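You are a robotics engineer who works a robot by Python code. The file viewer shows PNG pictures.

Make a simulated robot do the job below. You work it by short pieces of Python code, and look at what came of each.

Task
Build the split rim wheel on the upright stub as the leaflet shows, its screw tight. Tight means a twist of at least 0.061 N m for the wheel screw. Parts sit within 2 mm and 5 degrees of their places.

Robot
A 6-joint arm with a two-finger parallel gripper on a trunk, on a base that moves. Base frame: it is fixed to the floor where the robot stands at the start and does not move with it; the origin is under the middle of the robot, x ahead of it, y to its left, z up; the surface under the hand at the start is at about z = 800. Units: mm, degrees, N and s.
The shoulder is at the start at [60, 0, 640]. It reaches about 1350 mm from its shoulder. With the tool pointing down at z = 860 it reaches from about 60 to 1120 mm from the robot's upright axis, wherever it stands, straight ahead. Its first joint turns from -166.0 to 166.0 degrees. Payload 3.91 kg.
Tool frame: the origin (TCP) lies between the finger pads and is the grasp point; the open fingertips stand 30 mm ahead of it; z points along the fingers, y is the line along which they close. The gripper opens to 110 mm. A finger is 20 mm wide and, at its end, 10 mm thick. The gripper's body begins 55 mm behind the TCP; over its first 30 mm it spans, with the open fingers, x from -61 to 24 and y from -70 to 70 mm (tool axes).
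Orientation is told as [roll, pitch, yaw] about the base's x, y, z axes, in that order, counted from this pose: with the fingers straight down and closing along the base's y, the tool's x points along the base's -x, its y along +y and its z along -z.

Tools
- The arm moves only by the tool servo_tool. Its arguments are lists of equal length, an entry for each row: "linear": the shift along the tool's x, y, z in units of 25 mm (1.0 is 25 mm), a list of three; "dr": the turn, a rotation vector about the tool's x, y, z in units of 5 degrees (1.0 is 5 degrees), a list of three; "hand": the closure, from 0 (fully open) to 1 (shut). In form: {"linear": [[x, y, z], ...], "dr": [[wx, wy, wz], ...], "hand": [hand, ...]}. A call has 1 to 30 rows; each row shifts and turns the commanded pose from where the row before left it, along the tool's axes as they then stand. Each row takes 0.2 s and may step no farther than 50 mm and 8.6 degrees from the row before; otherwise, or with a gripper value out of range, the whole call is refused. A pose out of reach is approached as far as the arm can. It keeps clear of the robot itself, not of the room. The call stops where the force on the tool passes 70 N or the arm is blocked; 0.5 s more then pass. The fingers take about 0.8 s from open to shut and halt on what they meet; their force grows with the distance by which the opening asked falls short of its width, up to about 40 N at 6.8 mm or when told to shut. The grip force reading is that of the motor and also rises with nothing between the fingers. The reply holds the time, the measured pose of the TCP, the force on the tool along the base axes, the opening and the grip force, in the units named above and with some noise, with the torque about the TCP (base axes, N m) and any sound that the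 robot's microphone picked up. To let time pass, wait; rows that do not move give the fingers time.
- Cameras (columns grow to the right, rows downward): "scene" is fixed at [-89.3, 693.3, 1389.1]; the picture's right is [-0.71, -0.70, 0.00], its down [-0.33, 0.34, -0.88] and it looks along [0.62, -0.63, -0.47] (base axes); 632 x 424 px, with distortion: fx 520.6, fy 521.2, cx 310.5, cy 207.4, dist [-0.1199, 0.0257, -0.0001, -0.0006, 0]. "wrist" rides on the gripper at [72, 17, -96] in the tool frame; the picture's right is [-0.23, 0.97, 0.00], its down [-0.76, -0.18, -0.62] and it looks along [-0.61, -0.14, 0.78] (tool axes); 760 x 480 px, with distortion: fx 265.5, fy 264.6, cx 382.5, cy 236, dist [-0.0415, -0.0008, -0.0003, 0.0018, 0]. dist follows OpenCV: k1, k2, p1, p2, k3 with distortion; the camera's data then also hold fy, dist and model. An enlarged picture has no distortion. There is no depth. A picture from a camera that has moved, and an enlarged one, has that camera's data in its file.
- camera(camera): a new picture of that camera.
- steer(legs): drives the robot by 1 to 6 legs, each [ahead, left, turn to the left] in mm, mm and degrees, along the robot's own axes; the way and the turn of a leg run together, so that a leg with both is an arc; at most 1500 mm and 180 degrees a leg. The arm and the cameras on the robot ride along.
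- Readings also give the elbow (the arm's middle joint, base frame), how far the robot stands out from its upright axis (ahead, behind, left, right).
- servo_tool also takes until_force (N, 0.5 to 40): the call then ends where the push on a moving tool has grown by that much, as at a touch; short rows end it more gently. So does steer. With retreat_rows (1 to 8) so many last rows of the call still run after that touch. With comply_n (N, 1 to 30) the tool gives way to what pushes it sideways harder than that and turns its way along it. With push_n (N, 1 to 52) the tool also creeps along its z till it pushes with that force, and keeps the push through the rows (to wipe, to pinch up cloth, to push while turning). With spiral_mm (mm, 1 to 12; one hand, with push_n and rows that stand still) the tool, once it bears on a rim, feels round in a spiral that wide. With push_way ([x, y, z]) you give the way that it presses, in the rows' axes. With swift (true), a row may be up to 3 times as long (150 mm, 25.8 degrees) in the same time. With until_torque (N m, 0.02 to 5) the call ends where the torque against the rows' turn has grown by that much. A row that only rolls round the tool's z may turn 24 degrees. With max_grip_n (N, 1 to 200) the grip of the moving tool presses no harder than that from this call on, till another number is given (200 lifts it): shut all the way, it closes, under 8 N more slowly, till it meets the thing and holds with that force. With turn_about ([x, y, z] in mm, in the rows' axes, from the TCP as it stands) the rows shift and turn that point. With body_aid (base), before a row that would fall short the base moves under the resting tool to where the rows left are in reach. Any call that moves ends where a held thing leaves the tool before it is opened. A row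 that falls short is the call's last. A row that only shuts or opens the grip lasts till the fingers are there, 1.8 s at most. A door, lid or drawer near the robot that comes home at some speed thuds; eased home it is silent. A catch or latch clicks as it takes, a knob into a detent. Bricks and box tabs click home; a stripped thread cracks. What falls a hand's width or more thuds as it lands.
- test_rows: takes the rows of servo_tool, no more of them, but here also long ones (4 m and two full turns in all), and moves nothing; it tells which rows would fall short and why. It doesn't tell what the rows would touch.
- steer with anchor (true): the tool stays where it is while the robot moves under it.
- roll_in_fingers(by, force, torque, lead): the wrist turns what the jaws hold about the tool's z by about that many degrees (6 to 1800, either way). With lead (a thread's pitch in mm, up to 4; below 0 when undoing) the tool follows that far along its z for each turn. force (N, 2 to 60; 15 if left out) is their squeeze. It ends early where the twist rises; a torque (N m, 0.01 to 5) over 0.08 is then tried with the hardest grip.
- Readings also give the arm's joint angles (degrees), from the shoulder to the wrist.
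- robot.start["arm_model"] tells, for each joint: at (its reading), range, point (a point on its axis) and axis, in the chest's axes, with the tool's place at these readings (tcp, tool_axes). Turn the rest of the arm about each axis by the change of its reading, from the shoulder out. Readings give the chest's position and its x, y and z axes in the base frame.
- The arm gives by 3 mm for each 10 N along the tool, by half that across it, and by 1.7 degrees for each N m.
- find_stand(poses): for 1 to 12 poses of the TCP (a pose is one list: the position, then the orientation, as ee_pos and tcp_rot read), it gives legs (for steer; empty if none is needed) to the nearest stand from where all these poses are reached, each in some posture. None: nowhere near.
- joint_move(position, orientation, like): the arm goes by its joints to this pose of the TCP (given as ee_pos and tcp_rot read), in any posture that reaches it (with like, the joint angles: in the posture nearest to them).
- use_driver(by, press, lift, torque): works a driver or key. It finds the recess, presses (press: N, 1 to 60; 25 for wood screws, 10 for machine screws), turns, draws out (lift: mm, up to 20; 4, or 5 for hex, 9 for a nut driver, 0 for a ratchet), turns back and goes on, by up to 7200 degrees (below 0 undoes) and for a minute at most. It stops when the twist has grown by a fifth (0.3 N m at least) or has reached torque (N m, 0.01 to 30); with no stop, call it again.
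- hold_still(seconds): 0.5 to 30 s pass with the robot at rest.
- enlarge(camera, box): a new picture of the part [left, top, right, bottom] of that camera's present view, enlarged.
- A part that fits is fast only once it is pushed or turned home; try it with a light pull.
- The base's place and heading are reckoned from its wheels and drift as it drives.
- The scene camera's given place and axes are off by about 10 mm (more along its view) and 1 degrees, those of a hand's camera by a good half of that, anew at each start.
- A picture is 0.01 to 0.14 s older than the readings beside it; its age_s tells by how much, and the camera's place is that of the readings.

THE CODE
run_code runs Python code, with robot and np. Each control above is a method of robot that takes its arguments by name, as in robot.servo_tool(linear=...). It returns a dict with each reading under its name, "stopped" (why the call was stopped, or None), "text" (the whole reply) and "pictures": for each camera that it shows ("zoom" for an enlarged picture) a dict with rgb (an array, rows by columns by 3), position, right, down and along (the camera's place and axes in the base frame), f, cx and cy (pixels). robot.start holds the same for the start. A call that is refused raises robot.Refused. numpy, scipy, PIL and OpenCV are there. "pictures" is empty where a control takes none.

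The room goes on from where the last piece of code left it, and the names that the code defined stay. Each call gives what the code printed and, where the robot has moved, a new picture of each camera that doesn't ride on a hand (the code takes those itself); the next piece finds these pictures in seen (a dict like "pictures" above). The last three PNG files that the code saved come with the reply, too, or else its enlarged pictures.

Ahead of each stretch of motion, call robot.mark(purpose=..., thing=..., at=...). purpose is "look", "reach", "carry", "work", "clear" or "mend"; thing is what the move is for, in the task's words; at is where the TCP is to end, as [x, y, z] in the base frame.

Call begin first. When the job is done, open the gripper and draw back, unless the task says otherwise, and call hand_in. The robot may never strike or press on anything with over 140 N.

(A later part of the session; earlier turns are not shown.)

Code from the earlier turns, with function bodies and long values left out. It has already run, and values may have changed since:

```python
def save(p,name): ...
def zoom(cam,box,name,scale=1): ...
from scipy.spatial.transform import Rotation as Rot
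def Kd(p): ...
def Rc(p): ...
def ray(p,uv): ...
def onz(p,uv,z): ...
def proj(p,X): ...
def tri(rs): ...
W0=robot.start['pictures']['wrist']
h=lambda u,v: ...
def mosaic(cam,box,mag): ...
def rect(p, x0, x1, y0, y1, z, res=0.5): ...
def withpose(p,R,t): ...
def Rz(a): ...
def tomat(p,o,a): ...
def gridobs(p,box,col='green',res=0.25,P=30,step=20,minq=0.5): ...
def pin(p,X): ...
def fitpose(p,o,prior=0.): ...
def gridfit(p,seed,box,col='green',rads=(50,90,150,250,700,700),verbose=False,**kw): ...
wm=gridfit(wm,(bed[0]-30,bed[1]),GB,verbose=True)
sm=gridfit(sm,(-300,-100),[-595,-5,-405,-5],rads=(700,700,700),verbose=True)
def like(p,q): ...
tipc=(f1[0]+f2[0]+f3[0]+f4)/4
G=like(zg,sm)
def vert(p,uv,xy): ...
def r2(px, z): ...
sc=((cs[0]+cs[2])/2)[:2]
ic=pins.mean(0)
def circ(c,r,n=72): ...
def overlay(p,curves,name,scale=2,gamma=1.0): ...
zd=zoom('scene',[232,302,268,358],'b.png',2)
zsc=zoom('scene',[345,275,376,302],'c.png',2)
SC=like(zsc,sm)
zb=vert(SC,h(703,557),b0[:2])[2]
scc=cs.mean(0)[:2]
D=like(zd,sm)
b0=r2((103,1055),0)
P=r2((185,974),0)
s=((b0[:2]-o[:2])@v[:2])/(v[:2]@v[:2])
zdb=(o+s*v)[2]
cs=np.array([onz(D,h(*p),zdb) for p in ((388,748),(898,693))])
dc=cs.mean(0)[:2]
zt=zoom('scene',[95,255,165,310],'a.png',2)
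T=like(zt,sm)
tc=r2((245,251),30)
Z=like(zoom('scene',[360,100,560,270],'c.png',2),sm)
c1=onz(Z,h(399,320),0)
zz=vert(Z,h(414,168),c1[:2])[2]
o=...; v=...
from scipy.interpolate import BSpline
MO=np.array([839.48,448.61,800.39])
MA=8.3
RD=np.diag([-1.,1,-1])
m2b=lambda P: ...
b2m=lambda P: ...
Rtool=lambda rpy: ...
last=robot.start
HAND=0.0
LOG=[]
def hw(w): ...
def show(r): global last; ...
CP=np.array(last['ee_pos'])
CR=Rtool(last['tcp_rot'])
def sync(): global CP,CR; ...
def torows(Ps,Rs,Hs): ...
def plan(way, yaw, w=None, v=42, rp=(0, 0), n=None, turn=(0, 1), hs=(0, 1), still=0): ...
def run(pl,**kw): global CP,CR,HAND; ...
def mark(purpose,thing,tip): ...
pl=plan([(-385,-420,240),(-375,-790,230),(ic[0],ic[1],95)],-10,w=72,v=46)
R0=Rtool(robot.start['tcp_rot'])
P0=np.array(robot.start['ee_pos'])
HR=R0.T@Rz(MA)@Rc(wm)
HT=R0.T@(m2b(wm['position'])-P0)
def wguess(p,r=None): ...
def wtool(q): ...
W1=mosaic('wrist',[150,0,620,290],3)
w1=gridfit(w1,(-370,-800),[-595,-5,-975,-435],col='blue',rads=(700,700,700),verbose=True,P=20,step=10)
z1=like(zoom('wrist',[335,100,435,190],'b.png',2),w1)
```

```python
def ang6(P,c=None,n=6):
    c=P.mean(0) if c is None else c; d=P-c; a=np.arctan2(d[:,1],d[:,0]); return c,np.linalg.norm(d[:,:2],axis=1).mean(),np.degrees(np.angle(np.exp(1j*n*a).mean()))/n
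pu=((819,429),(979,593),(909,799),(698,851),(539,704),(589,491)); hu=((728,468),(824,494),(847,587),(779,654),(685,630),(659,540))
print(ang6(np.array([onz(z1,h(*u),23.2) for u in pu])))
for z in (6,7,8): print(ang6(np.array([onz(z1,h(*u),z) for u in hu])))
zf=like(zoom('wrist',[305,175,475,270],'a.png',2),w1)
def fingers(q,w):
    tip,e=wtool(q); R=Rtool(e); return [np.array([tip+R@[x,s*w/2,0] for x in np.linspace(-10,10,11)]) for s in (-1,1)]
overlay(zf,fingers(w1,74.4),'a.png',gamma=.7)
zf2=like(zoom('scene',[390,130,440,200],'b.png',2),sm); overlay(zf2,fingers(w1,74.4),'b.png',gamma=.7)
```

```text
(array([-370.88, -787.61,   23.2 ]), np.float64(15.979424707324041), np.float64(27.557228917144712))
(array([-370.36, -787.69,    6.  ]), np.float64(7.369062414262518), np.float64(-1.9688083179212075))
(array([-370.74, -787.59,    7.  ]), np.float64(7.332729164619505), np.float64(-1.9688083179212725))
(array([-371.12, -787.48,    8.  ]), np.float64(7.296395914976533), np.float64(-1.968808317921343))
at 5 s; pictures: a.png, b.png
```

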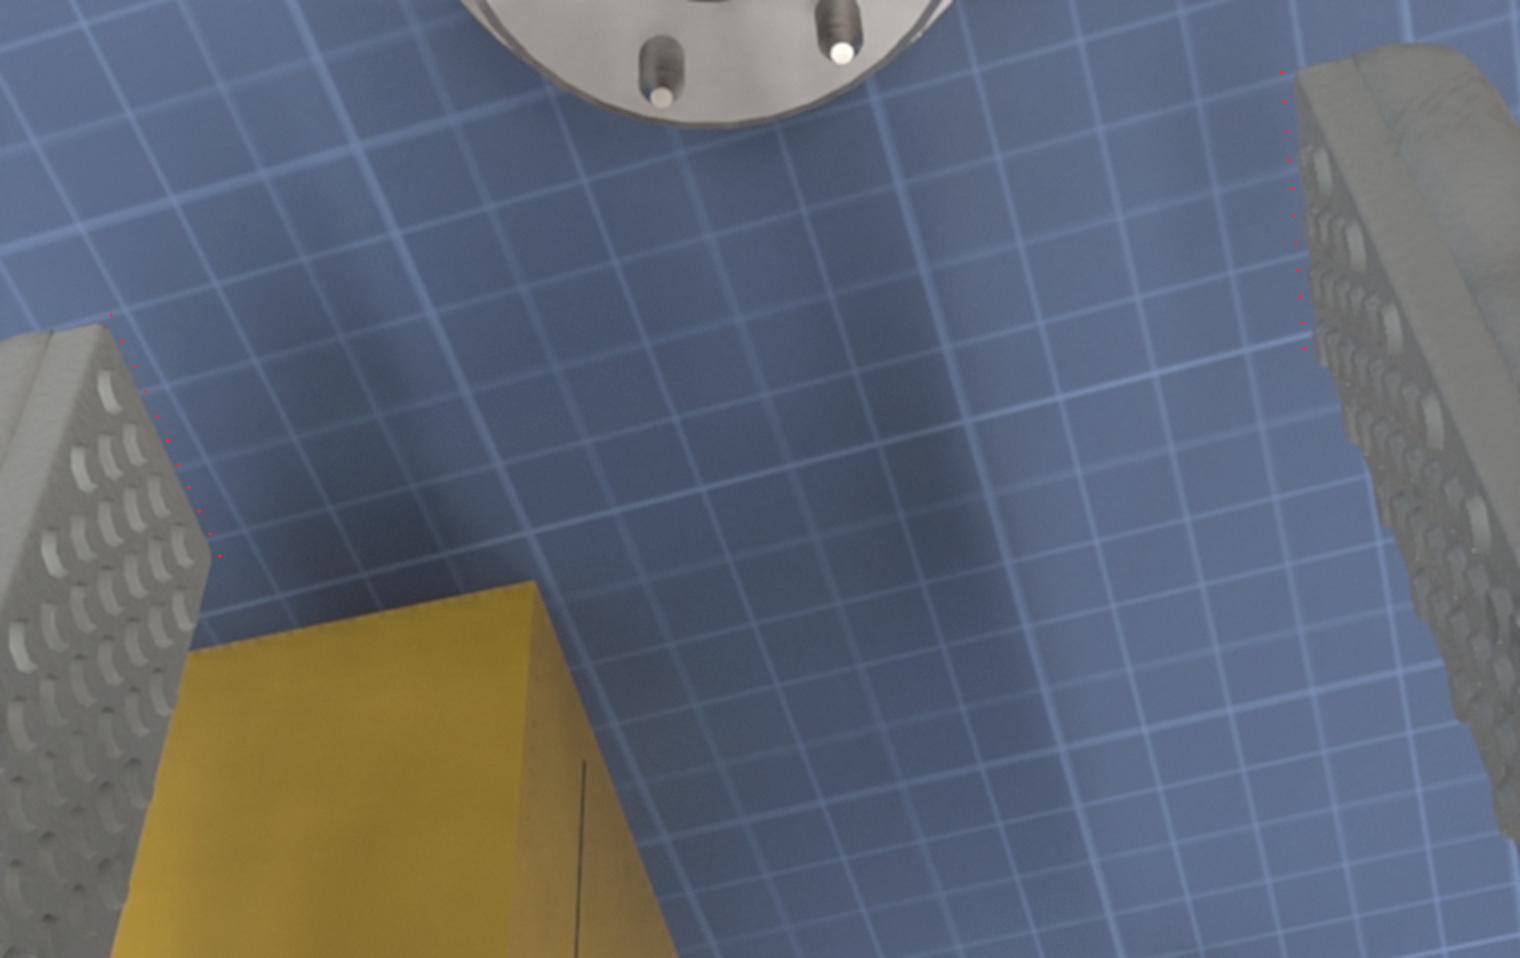

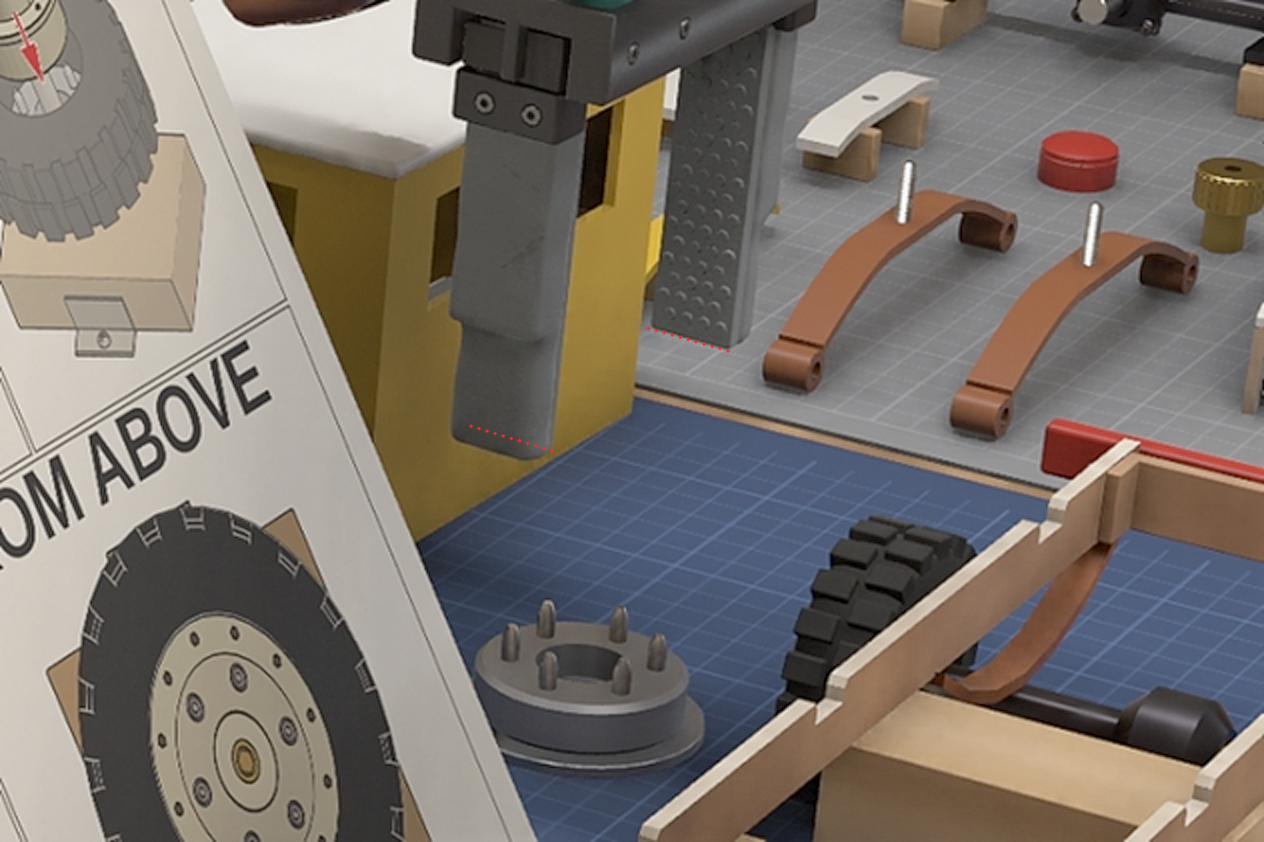

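```python
def setvis(q):
    global CP,CR,OFF
    tip,e=wtool(q); R=Rtool(e); CP=m2b(tip-R@[0,0,30]); CR=Rz(MA)@R; OFF=CP-np.array(last['ee_pos']); print('seen tip',tip,'rot',e,'off',Rz(MA).T@OFF)
def sync():
    global CP,CR; CP=np.array(last['ee_pos'],float)+OFF; CR=Rtool(last['tcp_rot'])
setvis(w1)
ic=np.array([-370.9,-787.6,0])
run(plan([(ic[0],ic[1],50),(ic[0],ic[1],4.2)],-4,w=66,v=30))
W2=mosaic('wrist',[250,60,500,300],3); w2=withpose(W2,Rc(wguess(W2)),wguess(W2)['position']+Rz(MA).T@OFF)
w2=gridfit(w2,(-370,-800),[-475,-245,-935,-655],col='blue',rads=(700,700),P=20,step=10); setvis(w2)
save(W2,'a.png')
zoom('scene',[390,150,440,200],'b.png',2)
```

```text
seen tip [-368.02 -789.22   79.62] rot [ 0.06 -0.37 -4.2 ] off [ 1.79 -1.18  0.01]
t 6.3 tip(mat) [-373.83 -785.78   18.61] rot [-2.1 -3.9 -3.6] F [2.9, -0.3, 27.3] T [-0.88, -2.41, 0.07] w 67.1 0.1 stop None
    joints allow a turn about the tool's z of: [210.0, -130.0]
grid 48 0.073
seen tip [-368.34 -788.59   19.59] rot [-2.08 -3.86 -3.52] off [ 3.54 -1.6   0.89]
at 6 s; pictures: scene, a.png, b.png
```

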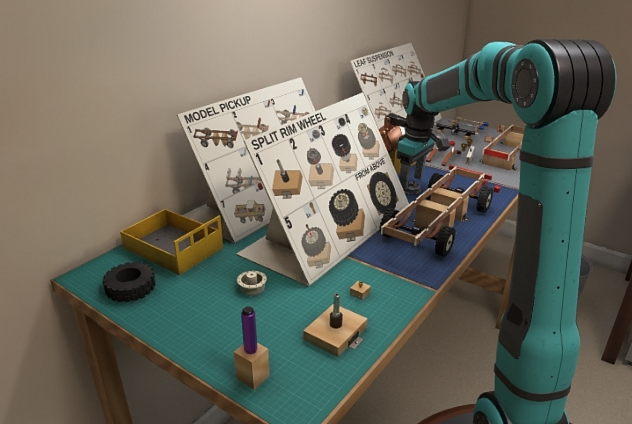

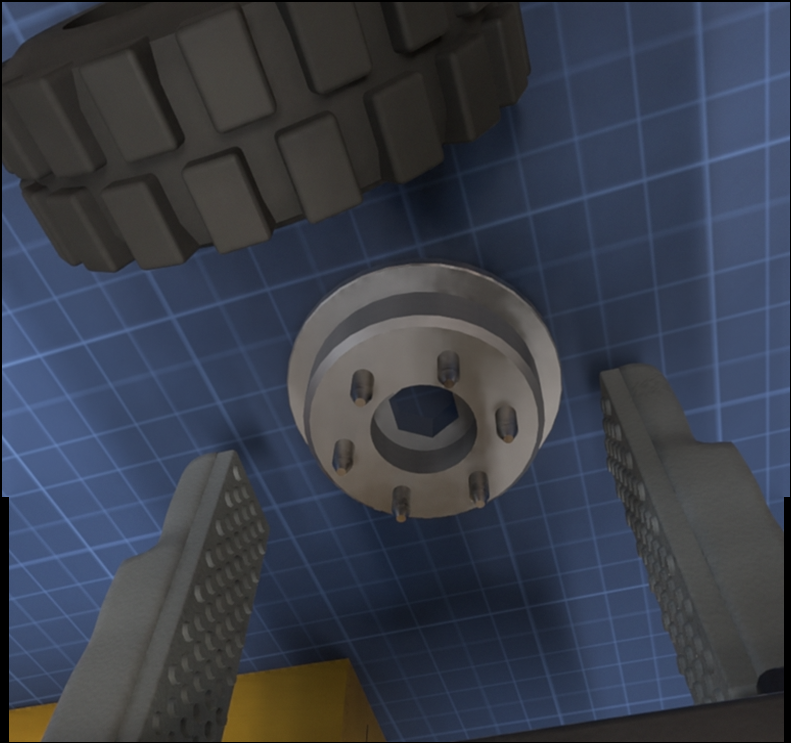

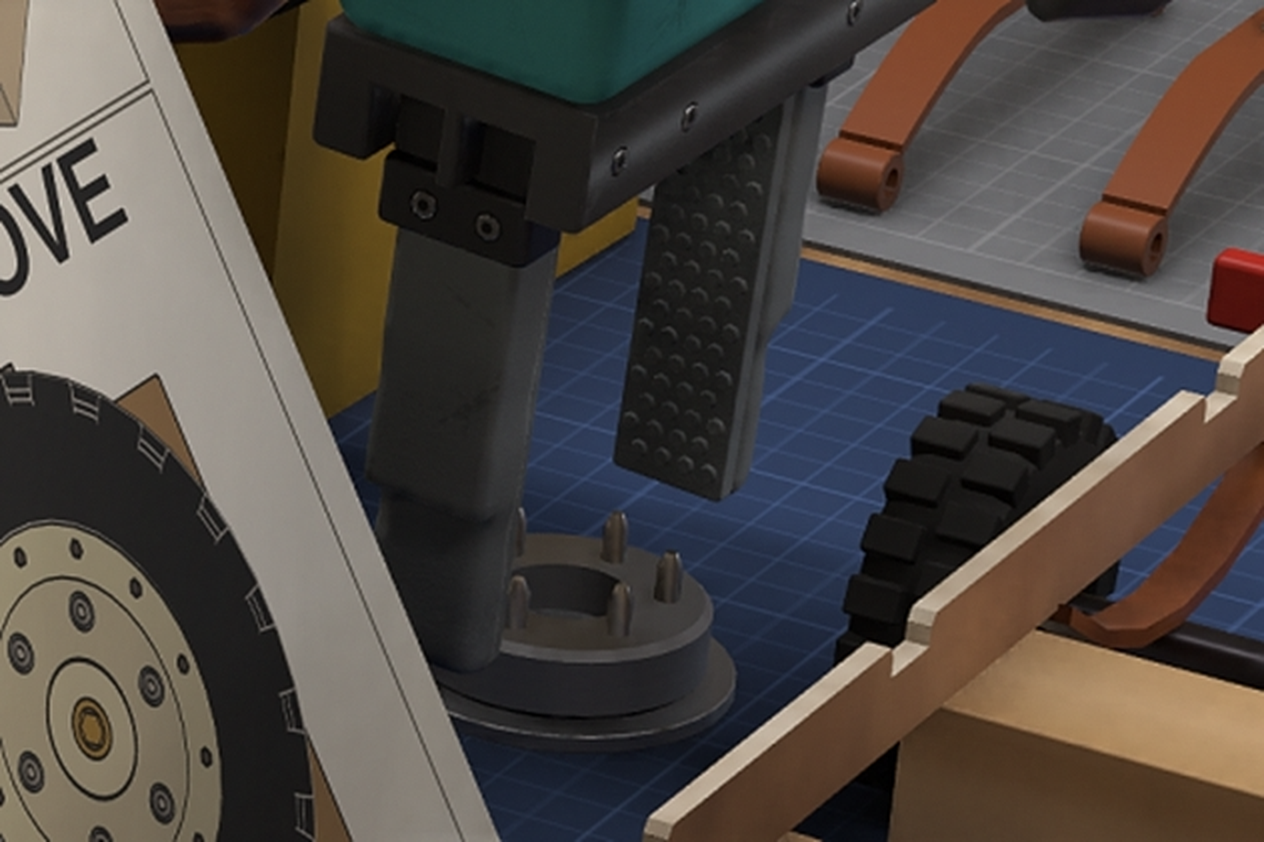

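```python
zc0=like(zoom('scene',[370,105,450,175],'a.png',2),sm)
mark('mend','inner rim half',(ic[0],ic[1],34))
r=show(robot.servo_tool(linear=[[0,0,-.5],[0,0,-.5],[0,0,-.2]],dr=[[0,0,0]]*3,hand=[HAND]*3))
zc1=like(zoom('scene',[370,105,450,175],'b.png',2),sm)
OFF=Rz(MA)@np.array([1.8,-1.2,0])
def look(col='green',box=[200,0,580,290],name='c.png',rad=150):
    W=mosaic('wrist',box,3); g=wguess(W); w=withpose(W,Rc(g),g['position']+Rz(MA).T@OFF); t=wtool(w)[0]
    B=[-595,-5,-975,-435] if col=='blue' else [-595,-5,-395,-5]
    w=gridfit(w,t[:2],B,col=col,rads=(rad+60,rad+60),P=20,step=10); setvis(w); save(W,name); return w
w3=look('blue')
```

```text
t 7.5 tip(mat) [-374.24 -785.11   35.31] rot [ 0.   0.2 -3.8] F [-0.5, 0.3, -0.2] T [0.01, 0.01, 0.05] w 67.1 0.0 stop None
    joints allow a turn about the tool's z of: [210.0, -130.0]
grid 136 0.042
seen tip [-371.53 -786.8    34.69] rot [-0.03  0.24 -3.75] off [ 2.83 -1.69 -0.62]
at 8 s; pictures: scene, a.png, b.png, c.png
```

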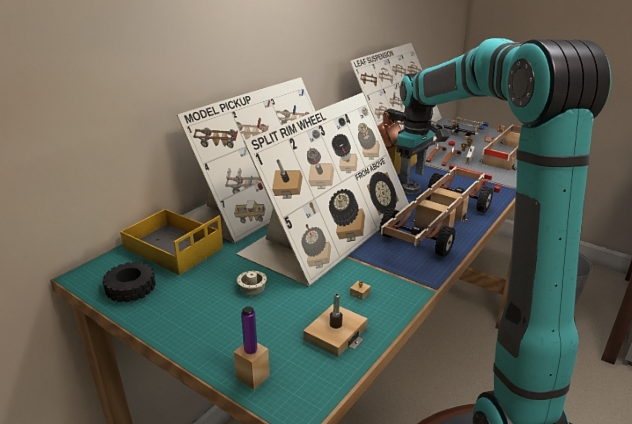

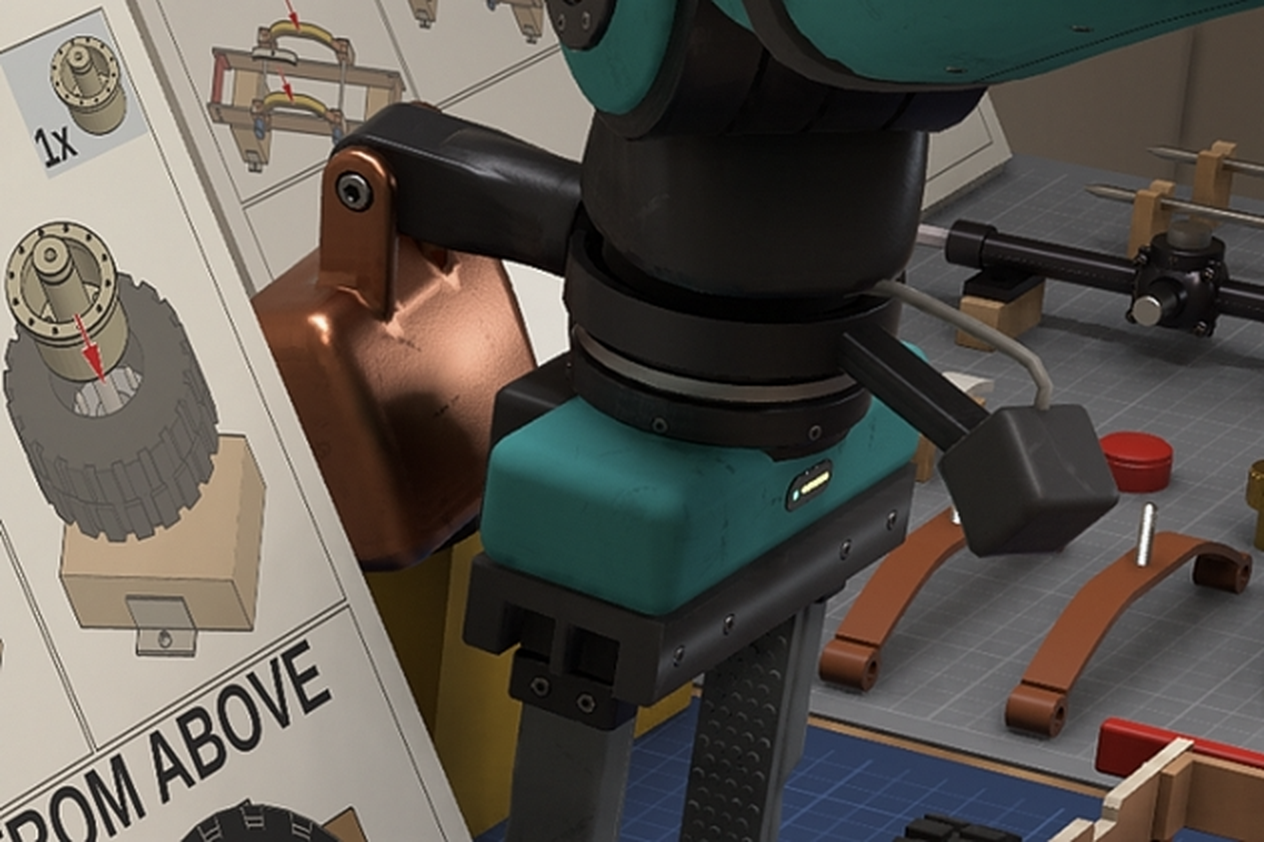

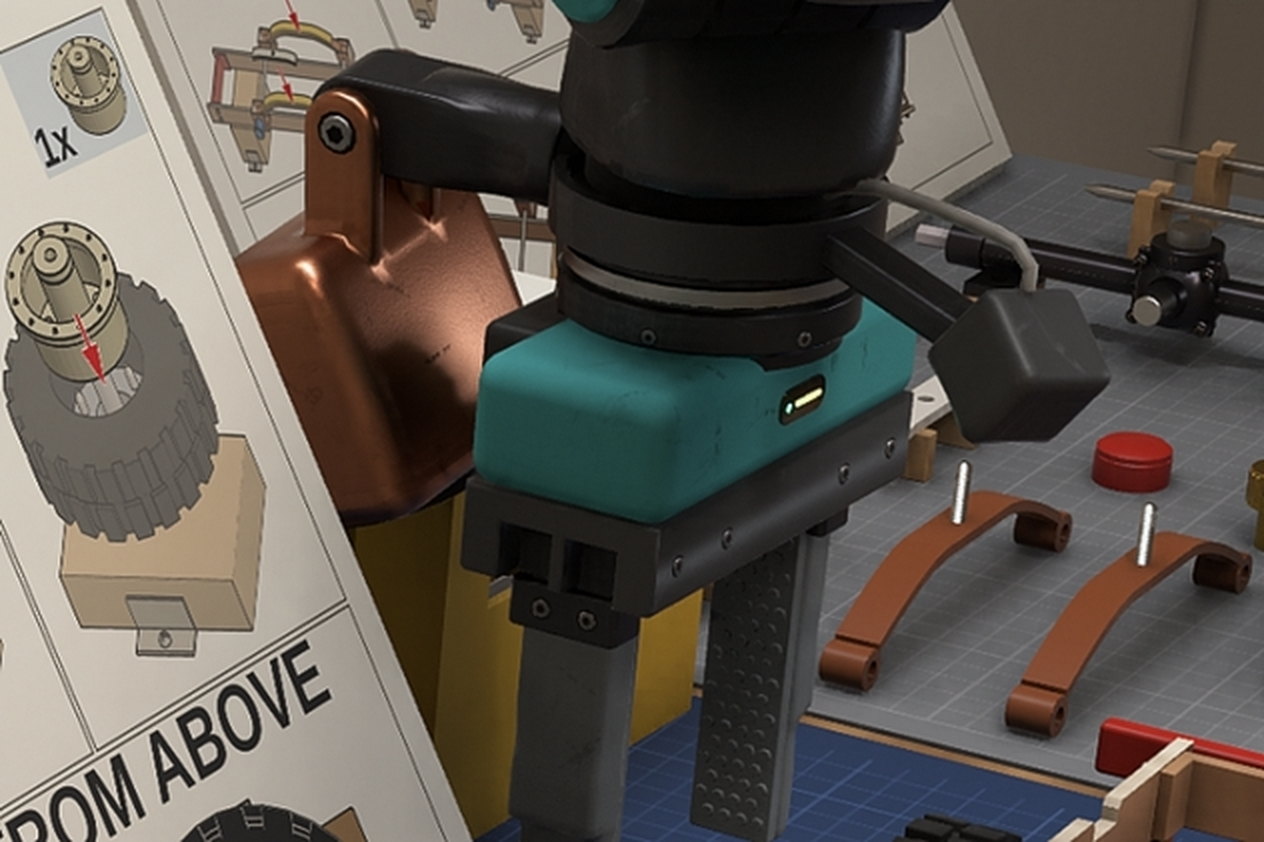

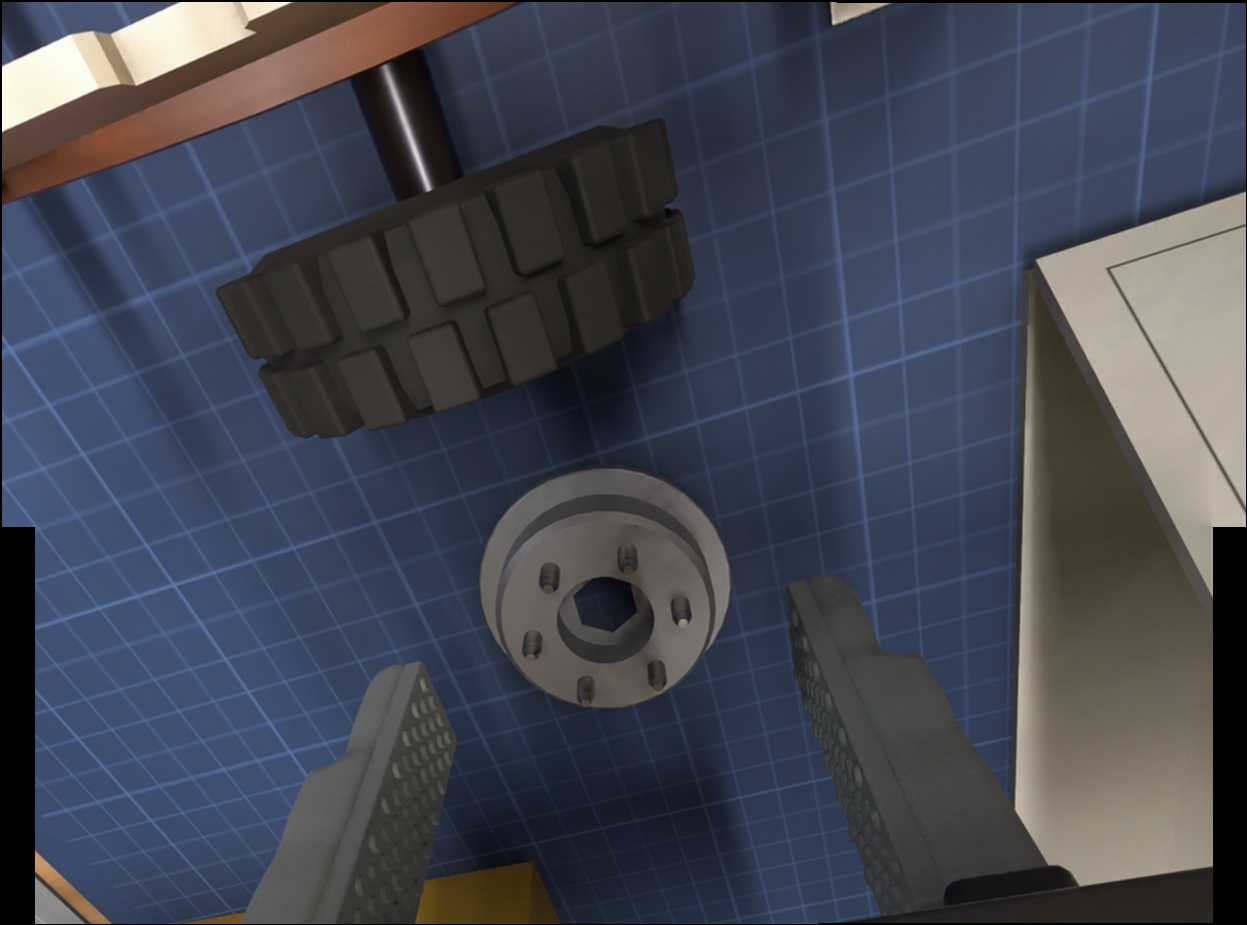

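```python
def intool(p,q):
    tip,e=wtool(q); R=Rot.from_euler('xyz',e,degrees=True).as_matrix()
    return withpose(p,R.T@Rc(p),R.T@(p['position']-tip))   # upright hand frame, origin at fingertips
g0=intool(G,wm); g1=intool(zc1,w3)
for a,b in (((441,247),(336,133)),((460,350),(307,265)),((452,511),(352,523)),((584,526),(678,566))):
    print(tri([ray(g0,h(*a)),ray(g1,h(*b))]))
def ony(p,uv,y):
    o,v=ray(p,h(*uv)); return o+v*(y-o[1])/v[1]
for y in (30,35,40,45):
    print(y,'topinner',ony(g1,(307,265),y),ony(g1,(478,195),-y),'outer',ony(g0,(384,355),y),'bot',ony(g0,(447,508),y),ony(g1,(352,523),y),ony(g1,(410,505),y))
print('cab corner before',onz(zf,h(537,581),0),' now',onz(w3,(533,863),0))
print('leaflet',onz(w3,(1028,270),0),onz(w3,(1016,820),0))
zoom('scene',[340,60,480,210],'a.png',2)
```

```text
(array([ 83.88,  15.7 , 158.06]), [np.float64(0.02326733608123085), np.float64(0.023267336081316325)])
(array([ 97.68,   1.91, 120.57]), [np.float64(1.2595826845116735), np.float64(1.259582684511654)])
(array([60.62, 36.2 , 79.25]), [np.float64(0.8678913034430428), np.float64(0.8678913034430986)])
(array([-24.35,  46.43,  94.52]), [np.float64(0.10134298663059901), np.float64(0.10134298663064564)])
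30 topinner [ 80.11  30.   132.8 ] [ 74.3  -30.   134.91] outer [101.76  30.   121.85] bot [72.92 30.   75.31] [64.29 30.   77.48] [50.11 30.   85.08]
35 topinner [ 77.02  35.   134.74] [ 77.2  -35.   133.08] outer [ 94.04  35.   124.12] bot [65.49 35.   78.05] [61.27 35.   79.67] [47.15 35.   87.24]
40 topinner [ 73.93  40.   136.68] [ 80.11 -40.   131.25] outer [ 86.31  40.   126.39] bot [58.05 40.   80.78] [58.25 40.   81.86] [44.2  40.   89.39]
45 topinner [ 70.83  45.   138.62] [ 83.02 -45.   129.42] outer [ 78.59  45.   128.65] bot [50.62 45.   83.52] [55.23 45.   84.05] [41.24 45.   91.55]
cab corner before [-293.18 -831.57    0.  ]  now [-292.43 -833.35    0.  ]
leaflet [-408.41 -697.79    0.  ] [-268.91 -697.11    0.  ]
at 8 s; pictures: a.png
```

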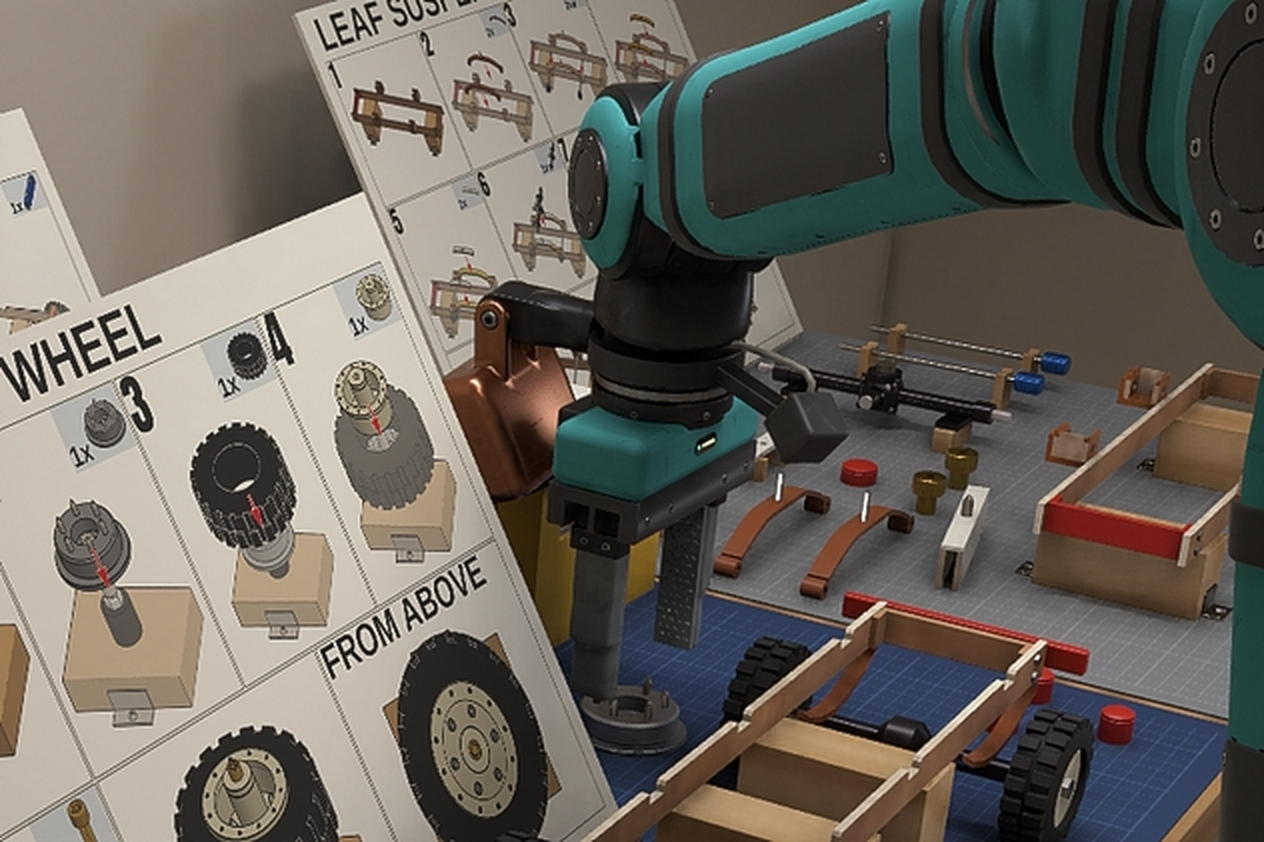

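```python
mark('mend','inner rim half',(ic[0],ic[1],4.2))
run(plan([(ic[0],ic[1],4.2)],12,v=8,turn=(0,.5)),until_force=5)
w4=look('blue')
```

```text
t 9.5 tip(mat) [-372.78 -786.23    5.21] rot [-0.1  0.1 11.8] F [0.4, 0.2, -0.4] T [-0.01, -0.02, -0.03] w 67.1 0.0 stop None
    joints allow a turn about the tool's z of: [220.0, -110.0]
grid 59 0.045
seen tip [-371.84 -786.93    5.49] rot [-0.09  0.27 11.75] off [ 1.07 -0.62  0.28]
at 9 s; pictures: scene, c.png
```

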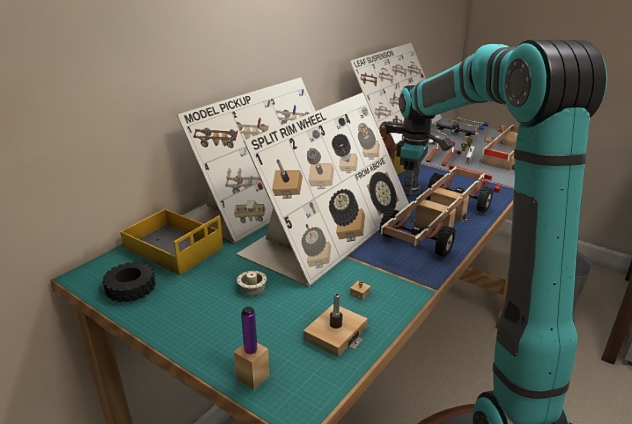

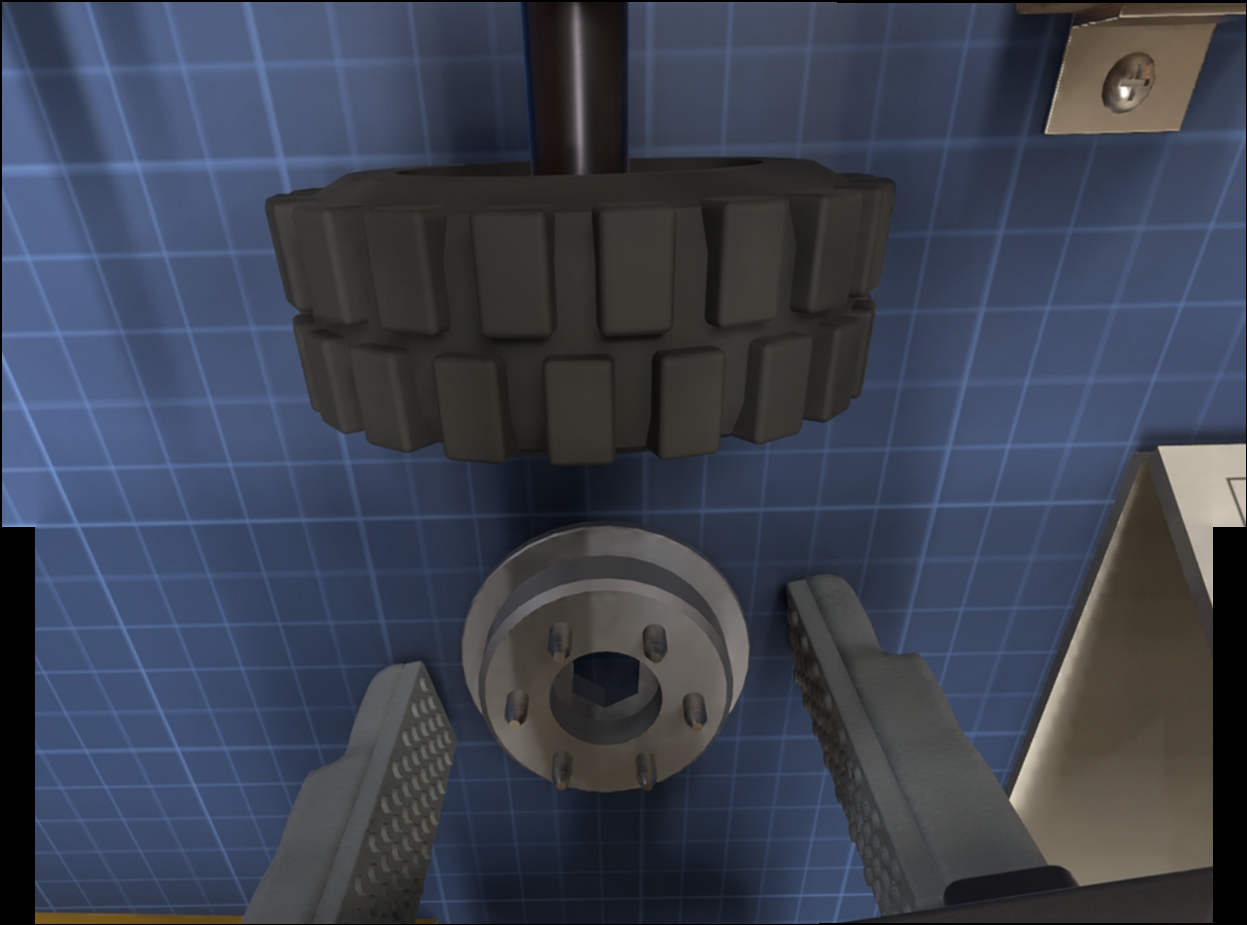

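```python
mark('reach','inner rim half',(ic[0],ic[1],4.6))
run(plan([(ic[0]-.2,ic[1]+.1,4.6)],11.9,w=0,n=2,hs=(0,.01),still=4),max_grip_n=35)
w5=look('blue')
pl=plan([(ic[0],ic[1],150),(-480,-750,125),(-520,-450,125),(sc[0],sc[1],125),(sc[0],sc[1],99)],17,v=45)
print(np.array([b2m(p)-[0,0,30] for p in pl[0]]))
print(robot.test_rows(**torows(*pl))['text'])
z5=like(zoom('wrist',[330,165,440,265],'b.png',2),w5)
```

```text
t 11.1 tip(mat) [-373.19 -786.98    4.91] rot [ 0.  -0.3 12.2] F [-0.3, -0.5, -0.3] T [0.0, 0.0, 0.03] w 45.4 31.7 stop None
    mean force: [0.13, -0.12, 0.11]
    joints allow a turn about the tool's z of: [230.0, -110.0]
grid 70 0.045
seen tip [-370.4  -787.75    4.58] rot [ 0.01 -0.11 12.18] off [ 2.74 -0.79 -0.33]
[[-370.51 -787.75   11.69]
 [-371.13 -787.54   33.  ]
 [-374.19 -786.48   68.37]
 [-384.05 -783.07  109.59]
 [-411.75 -773.52  138.  ]
 [-448.24 -753.71  132.51]
 [-470.95 -718.14  128.2 ]
 [-484.95 -677.97  126.12]
 [-494.29 -636.39  125.21]
 [-500.76 -594.25  125.  ]
 [-506.04 -551.94  125.  ]
 [-510.72 -509.56  125.  ]
 [-514.75 -467.12  125.  ]
 [-518.07 -424.61  125.  ]
 [-520.62 -382.05  125.  ]
 [-522.33 -339.45  125.  ]
 [-523.31 -296.83  124.65]
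 [-524.23 -254.29  122.08]
 [-524.99 -219.37  115.81]
 [-525.39 -201.03  105.58]
 [-525.44 -198.71   99.  ]]
every row is in reach
at 11 s; pictures: scene, c.png, b.png
```

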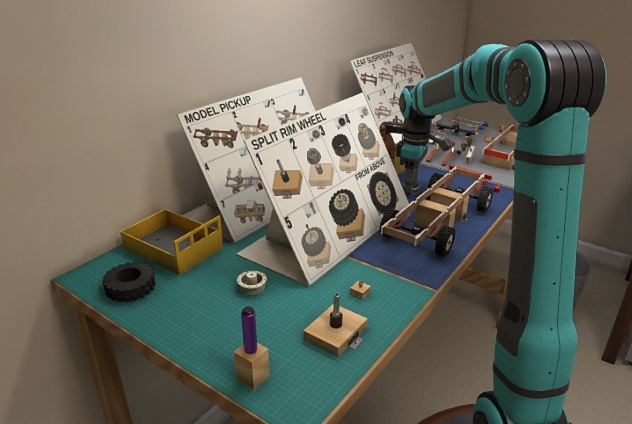

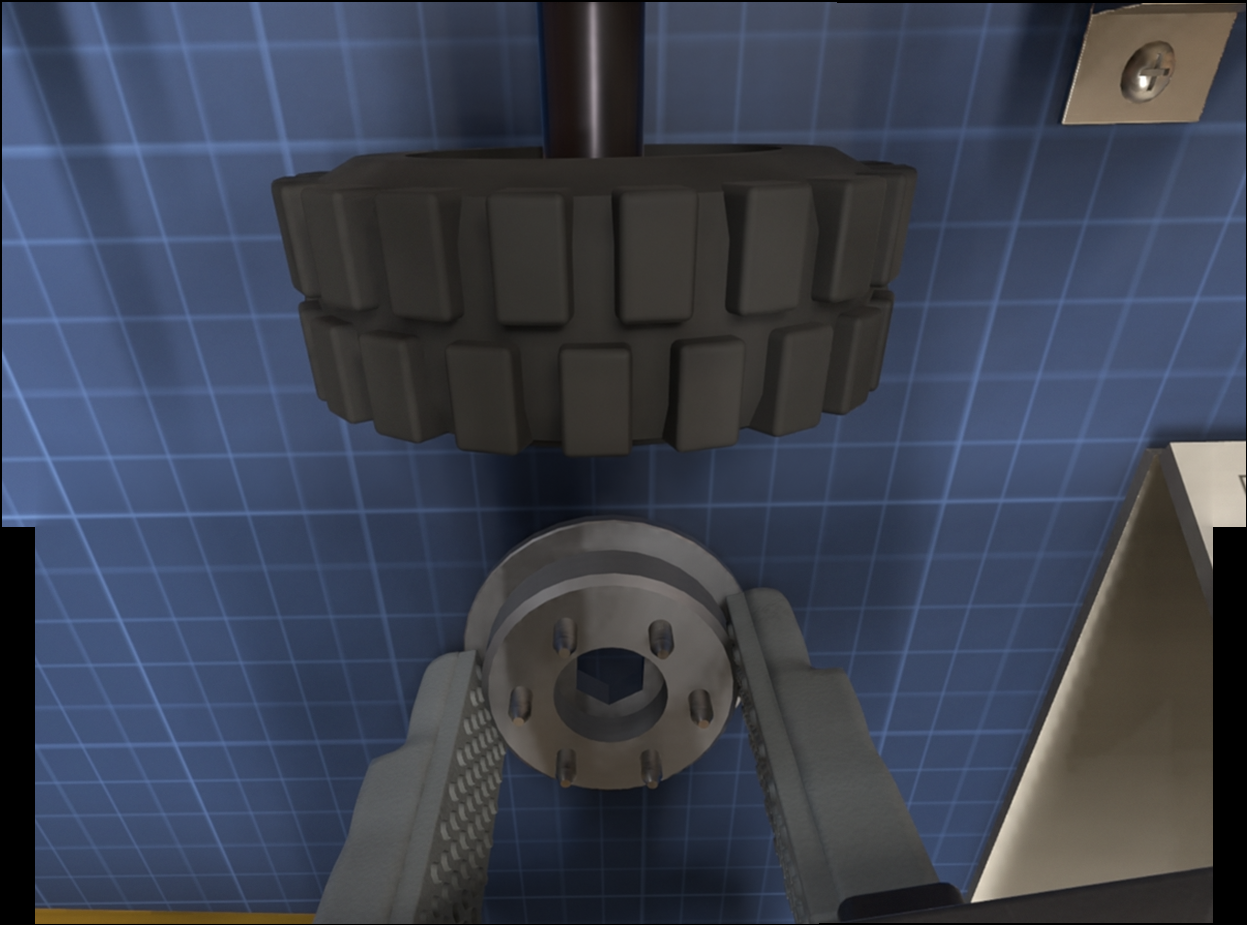

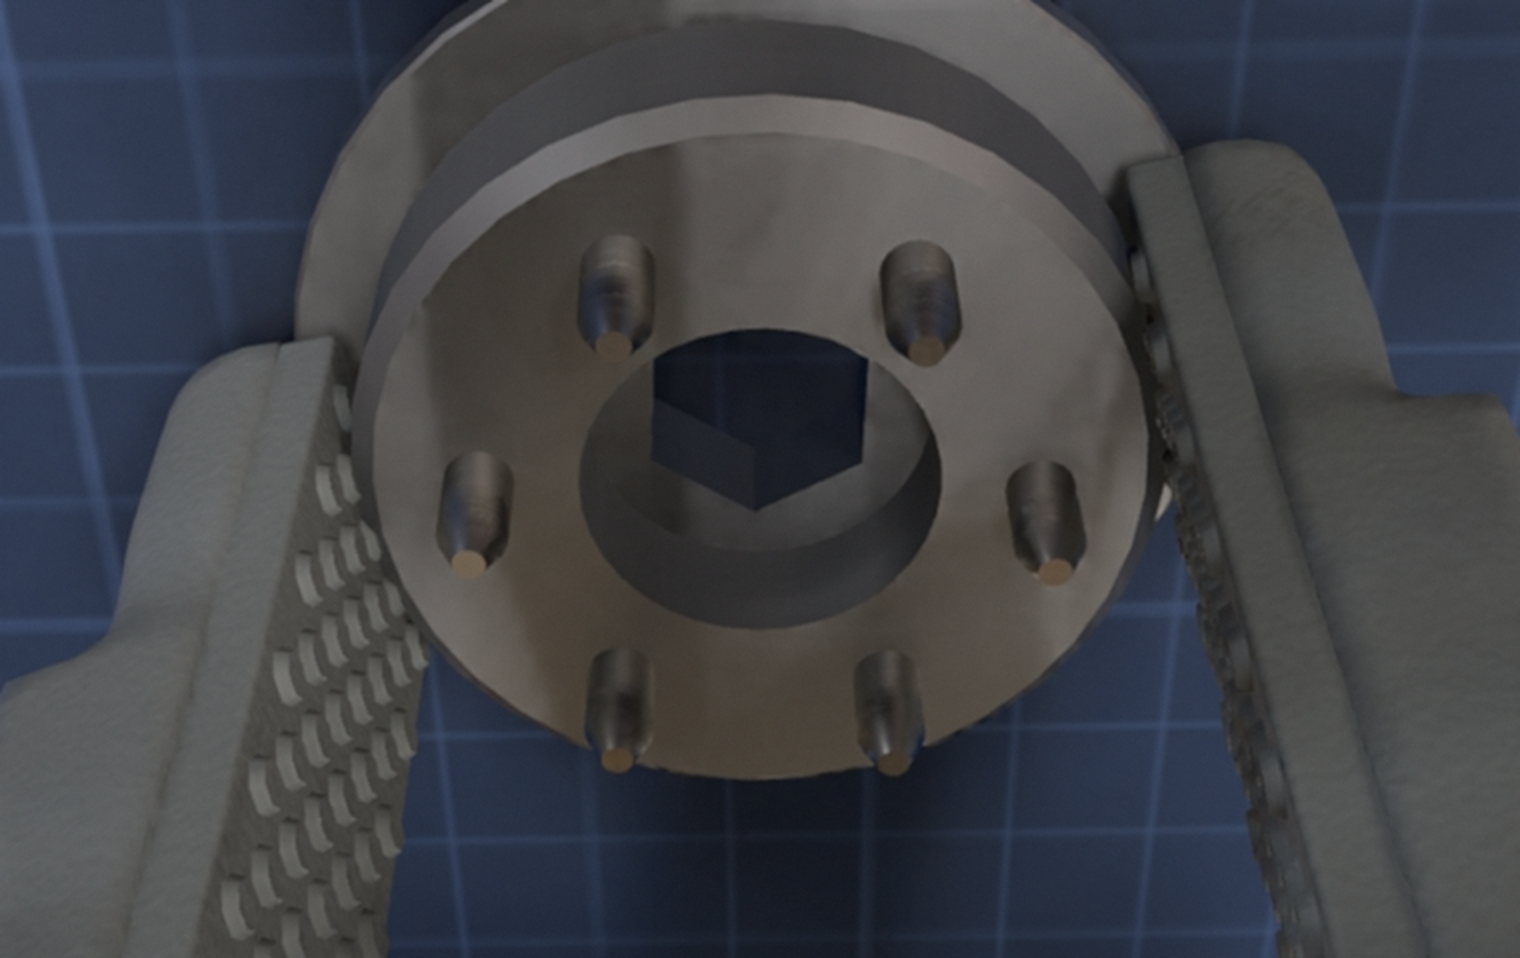

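```python
pu5=((613,346),(927,350),(1054,571),(893,762),(617,759),(469,563))
c5,r5,a5=ang6(np.array([onz(z5,h(*u),23.2) for u in pu5])); print(c5,r5,a5)
mark('carry','inner rim half',(sc[0],sc[1],44.6))
run(plan([(ic[0],ic[1],150),(-480,-750,125),(-520,-450,125),(-524,-250,108)],17,v=45))
w6=look('green',box=[160,0,620,290])
z6=like(zoom('wrist',[330,165,440,265],'b.png',2),w6)
u=proj(like(W0,w6),[*sc,60])[0]; print(u)
z6s=like(zoom('wrist',[int(u[0]-50),int(u[1]-40),int(u[0]+50),int(u[1]+40)],'a.png',2),w6)
```

```text
[-371.02 -787.61   23.2 ] 15.986757653154795 27.899262965242468
t 15.6 tip(mat) [-526.09 -249.38  109.51] rot [ 0.2 -0.1 16.8] F [0.1, -0.3, -0.4] T [-0.01, 0.01, 0.0] w 45.4 32.0 stop None
    joints allow a turn about the tool's z of: [170.0, -170.0]
grid 281 0.056
seen tip [-526.09 -250.55  110.1 ] rot [ 0.24 -0.01 16.76] off [ 0.03 -1.3   0.59]
[453.75 173.85]
at 16 s; pictures: scene, c.png, b.png, a.png
```

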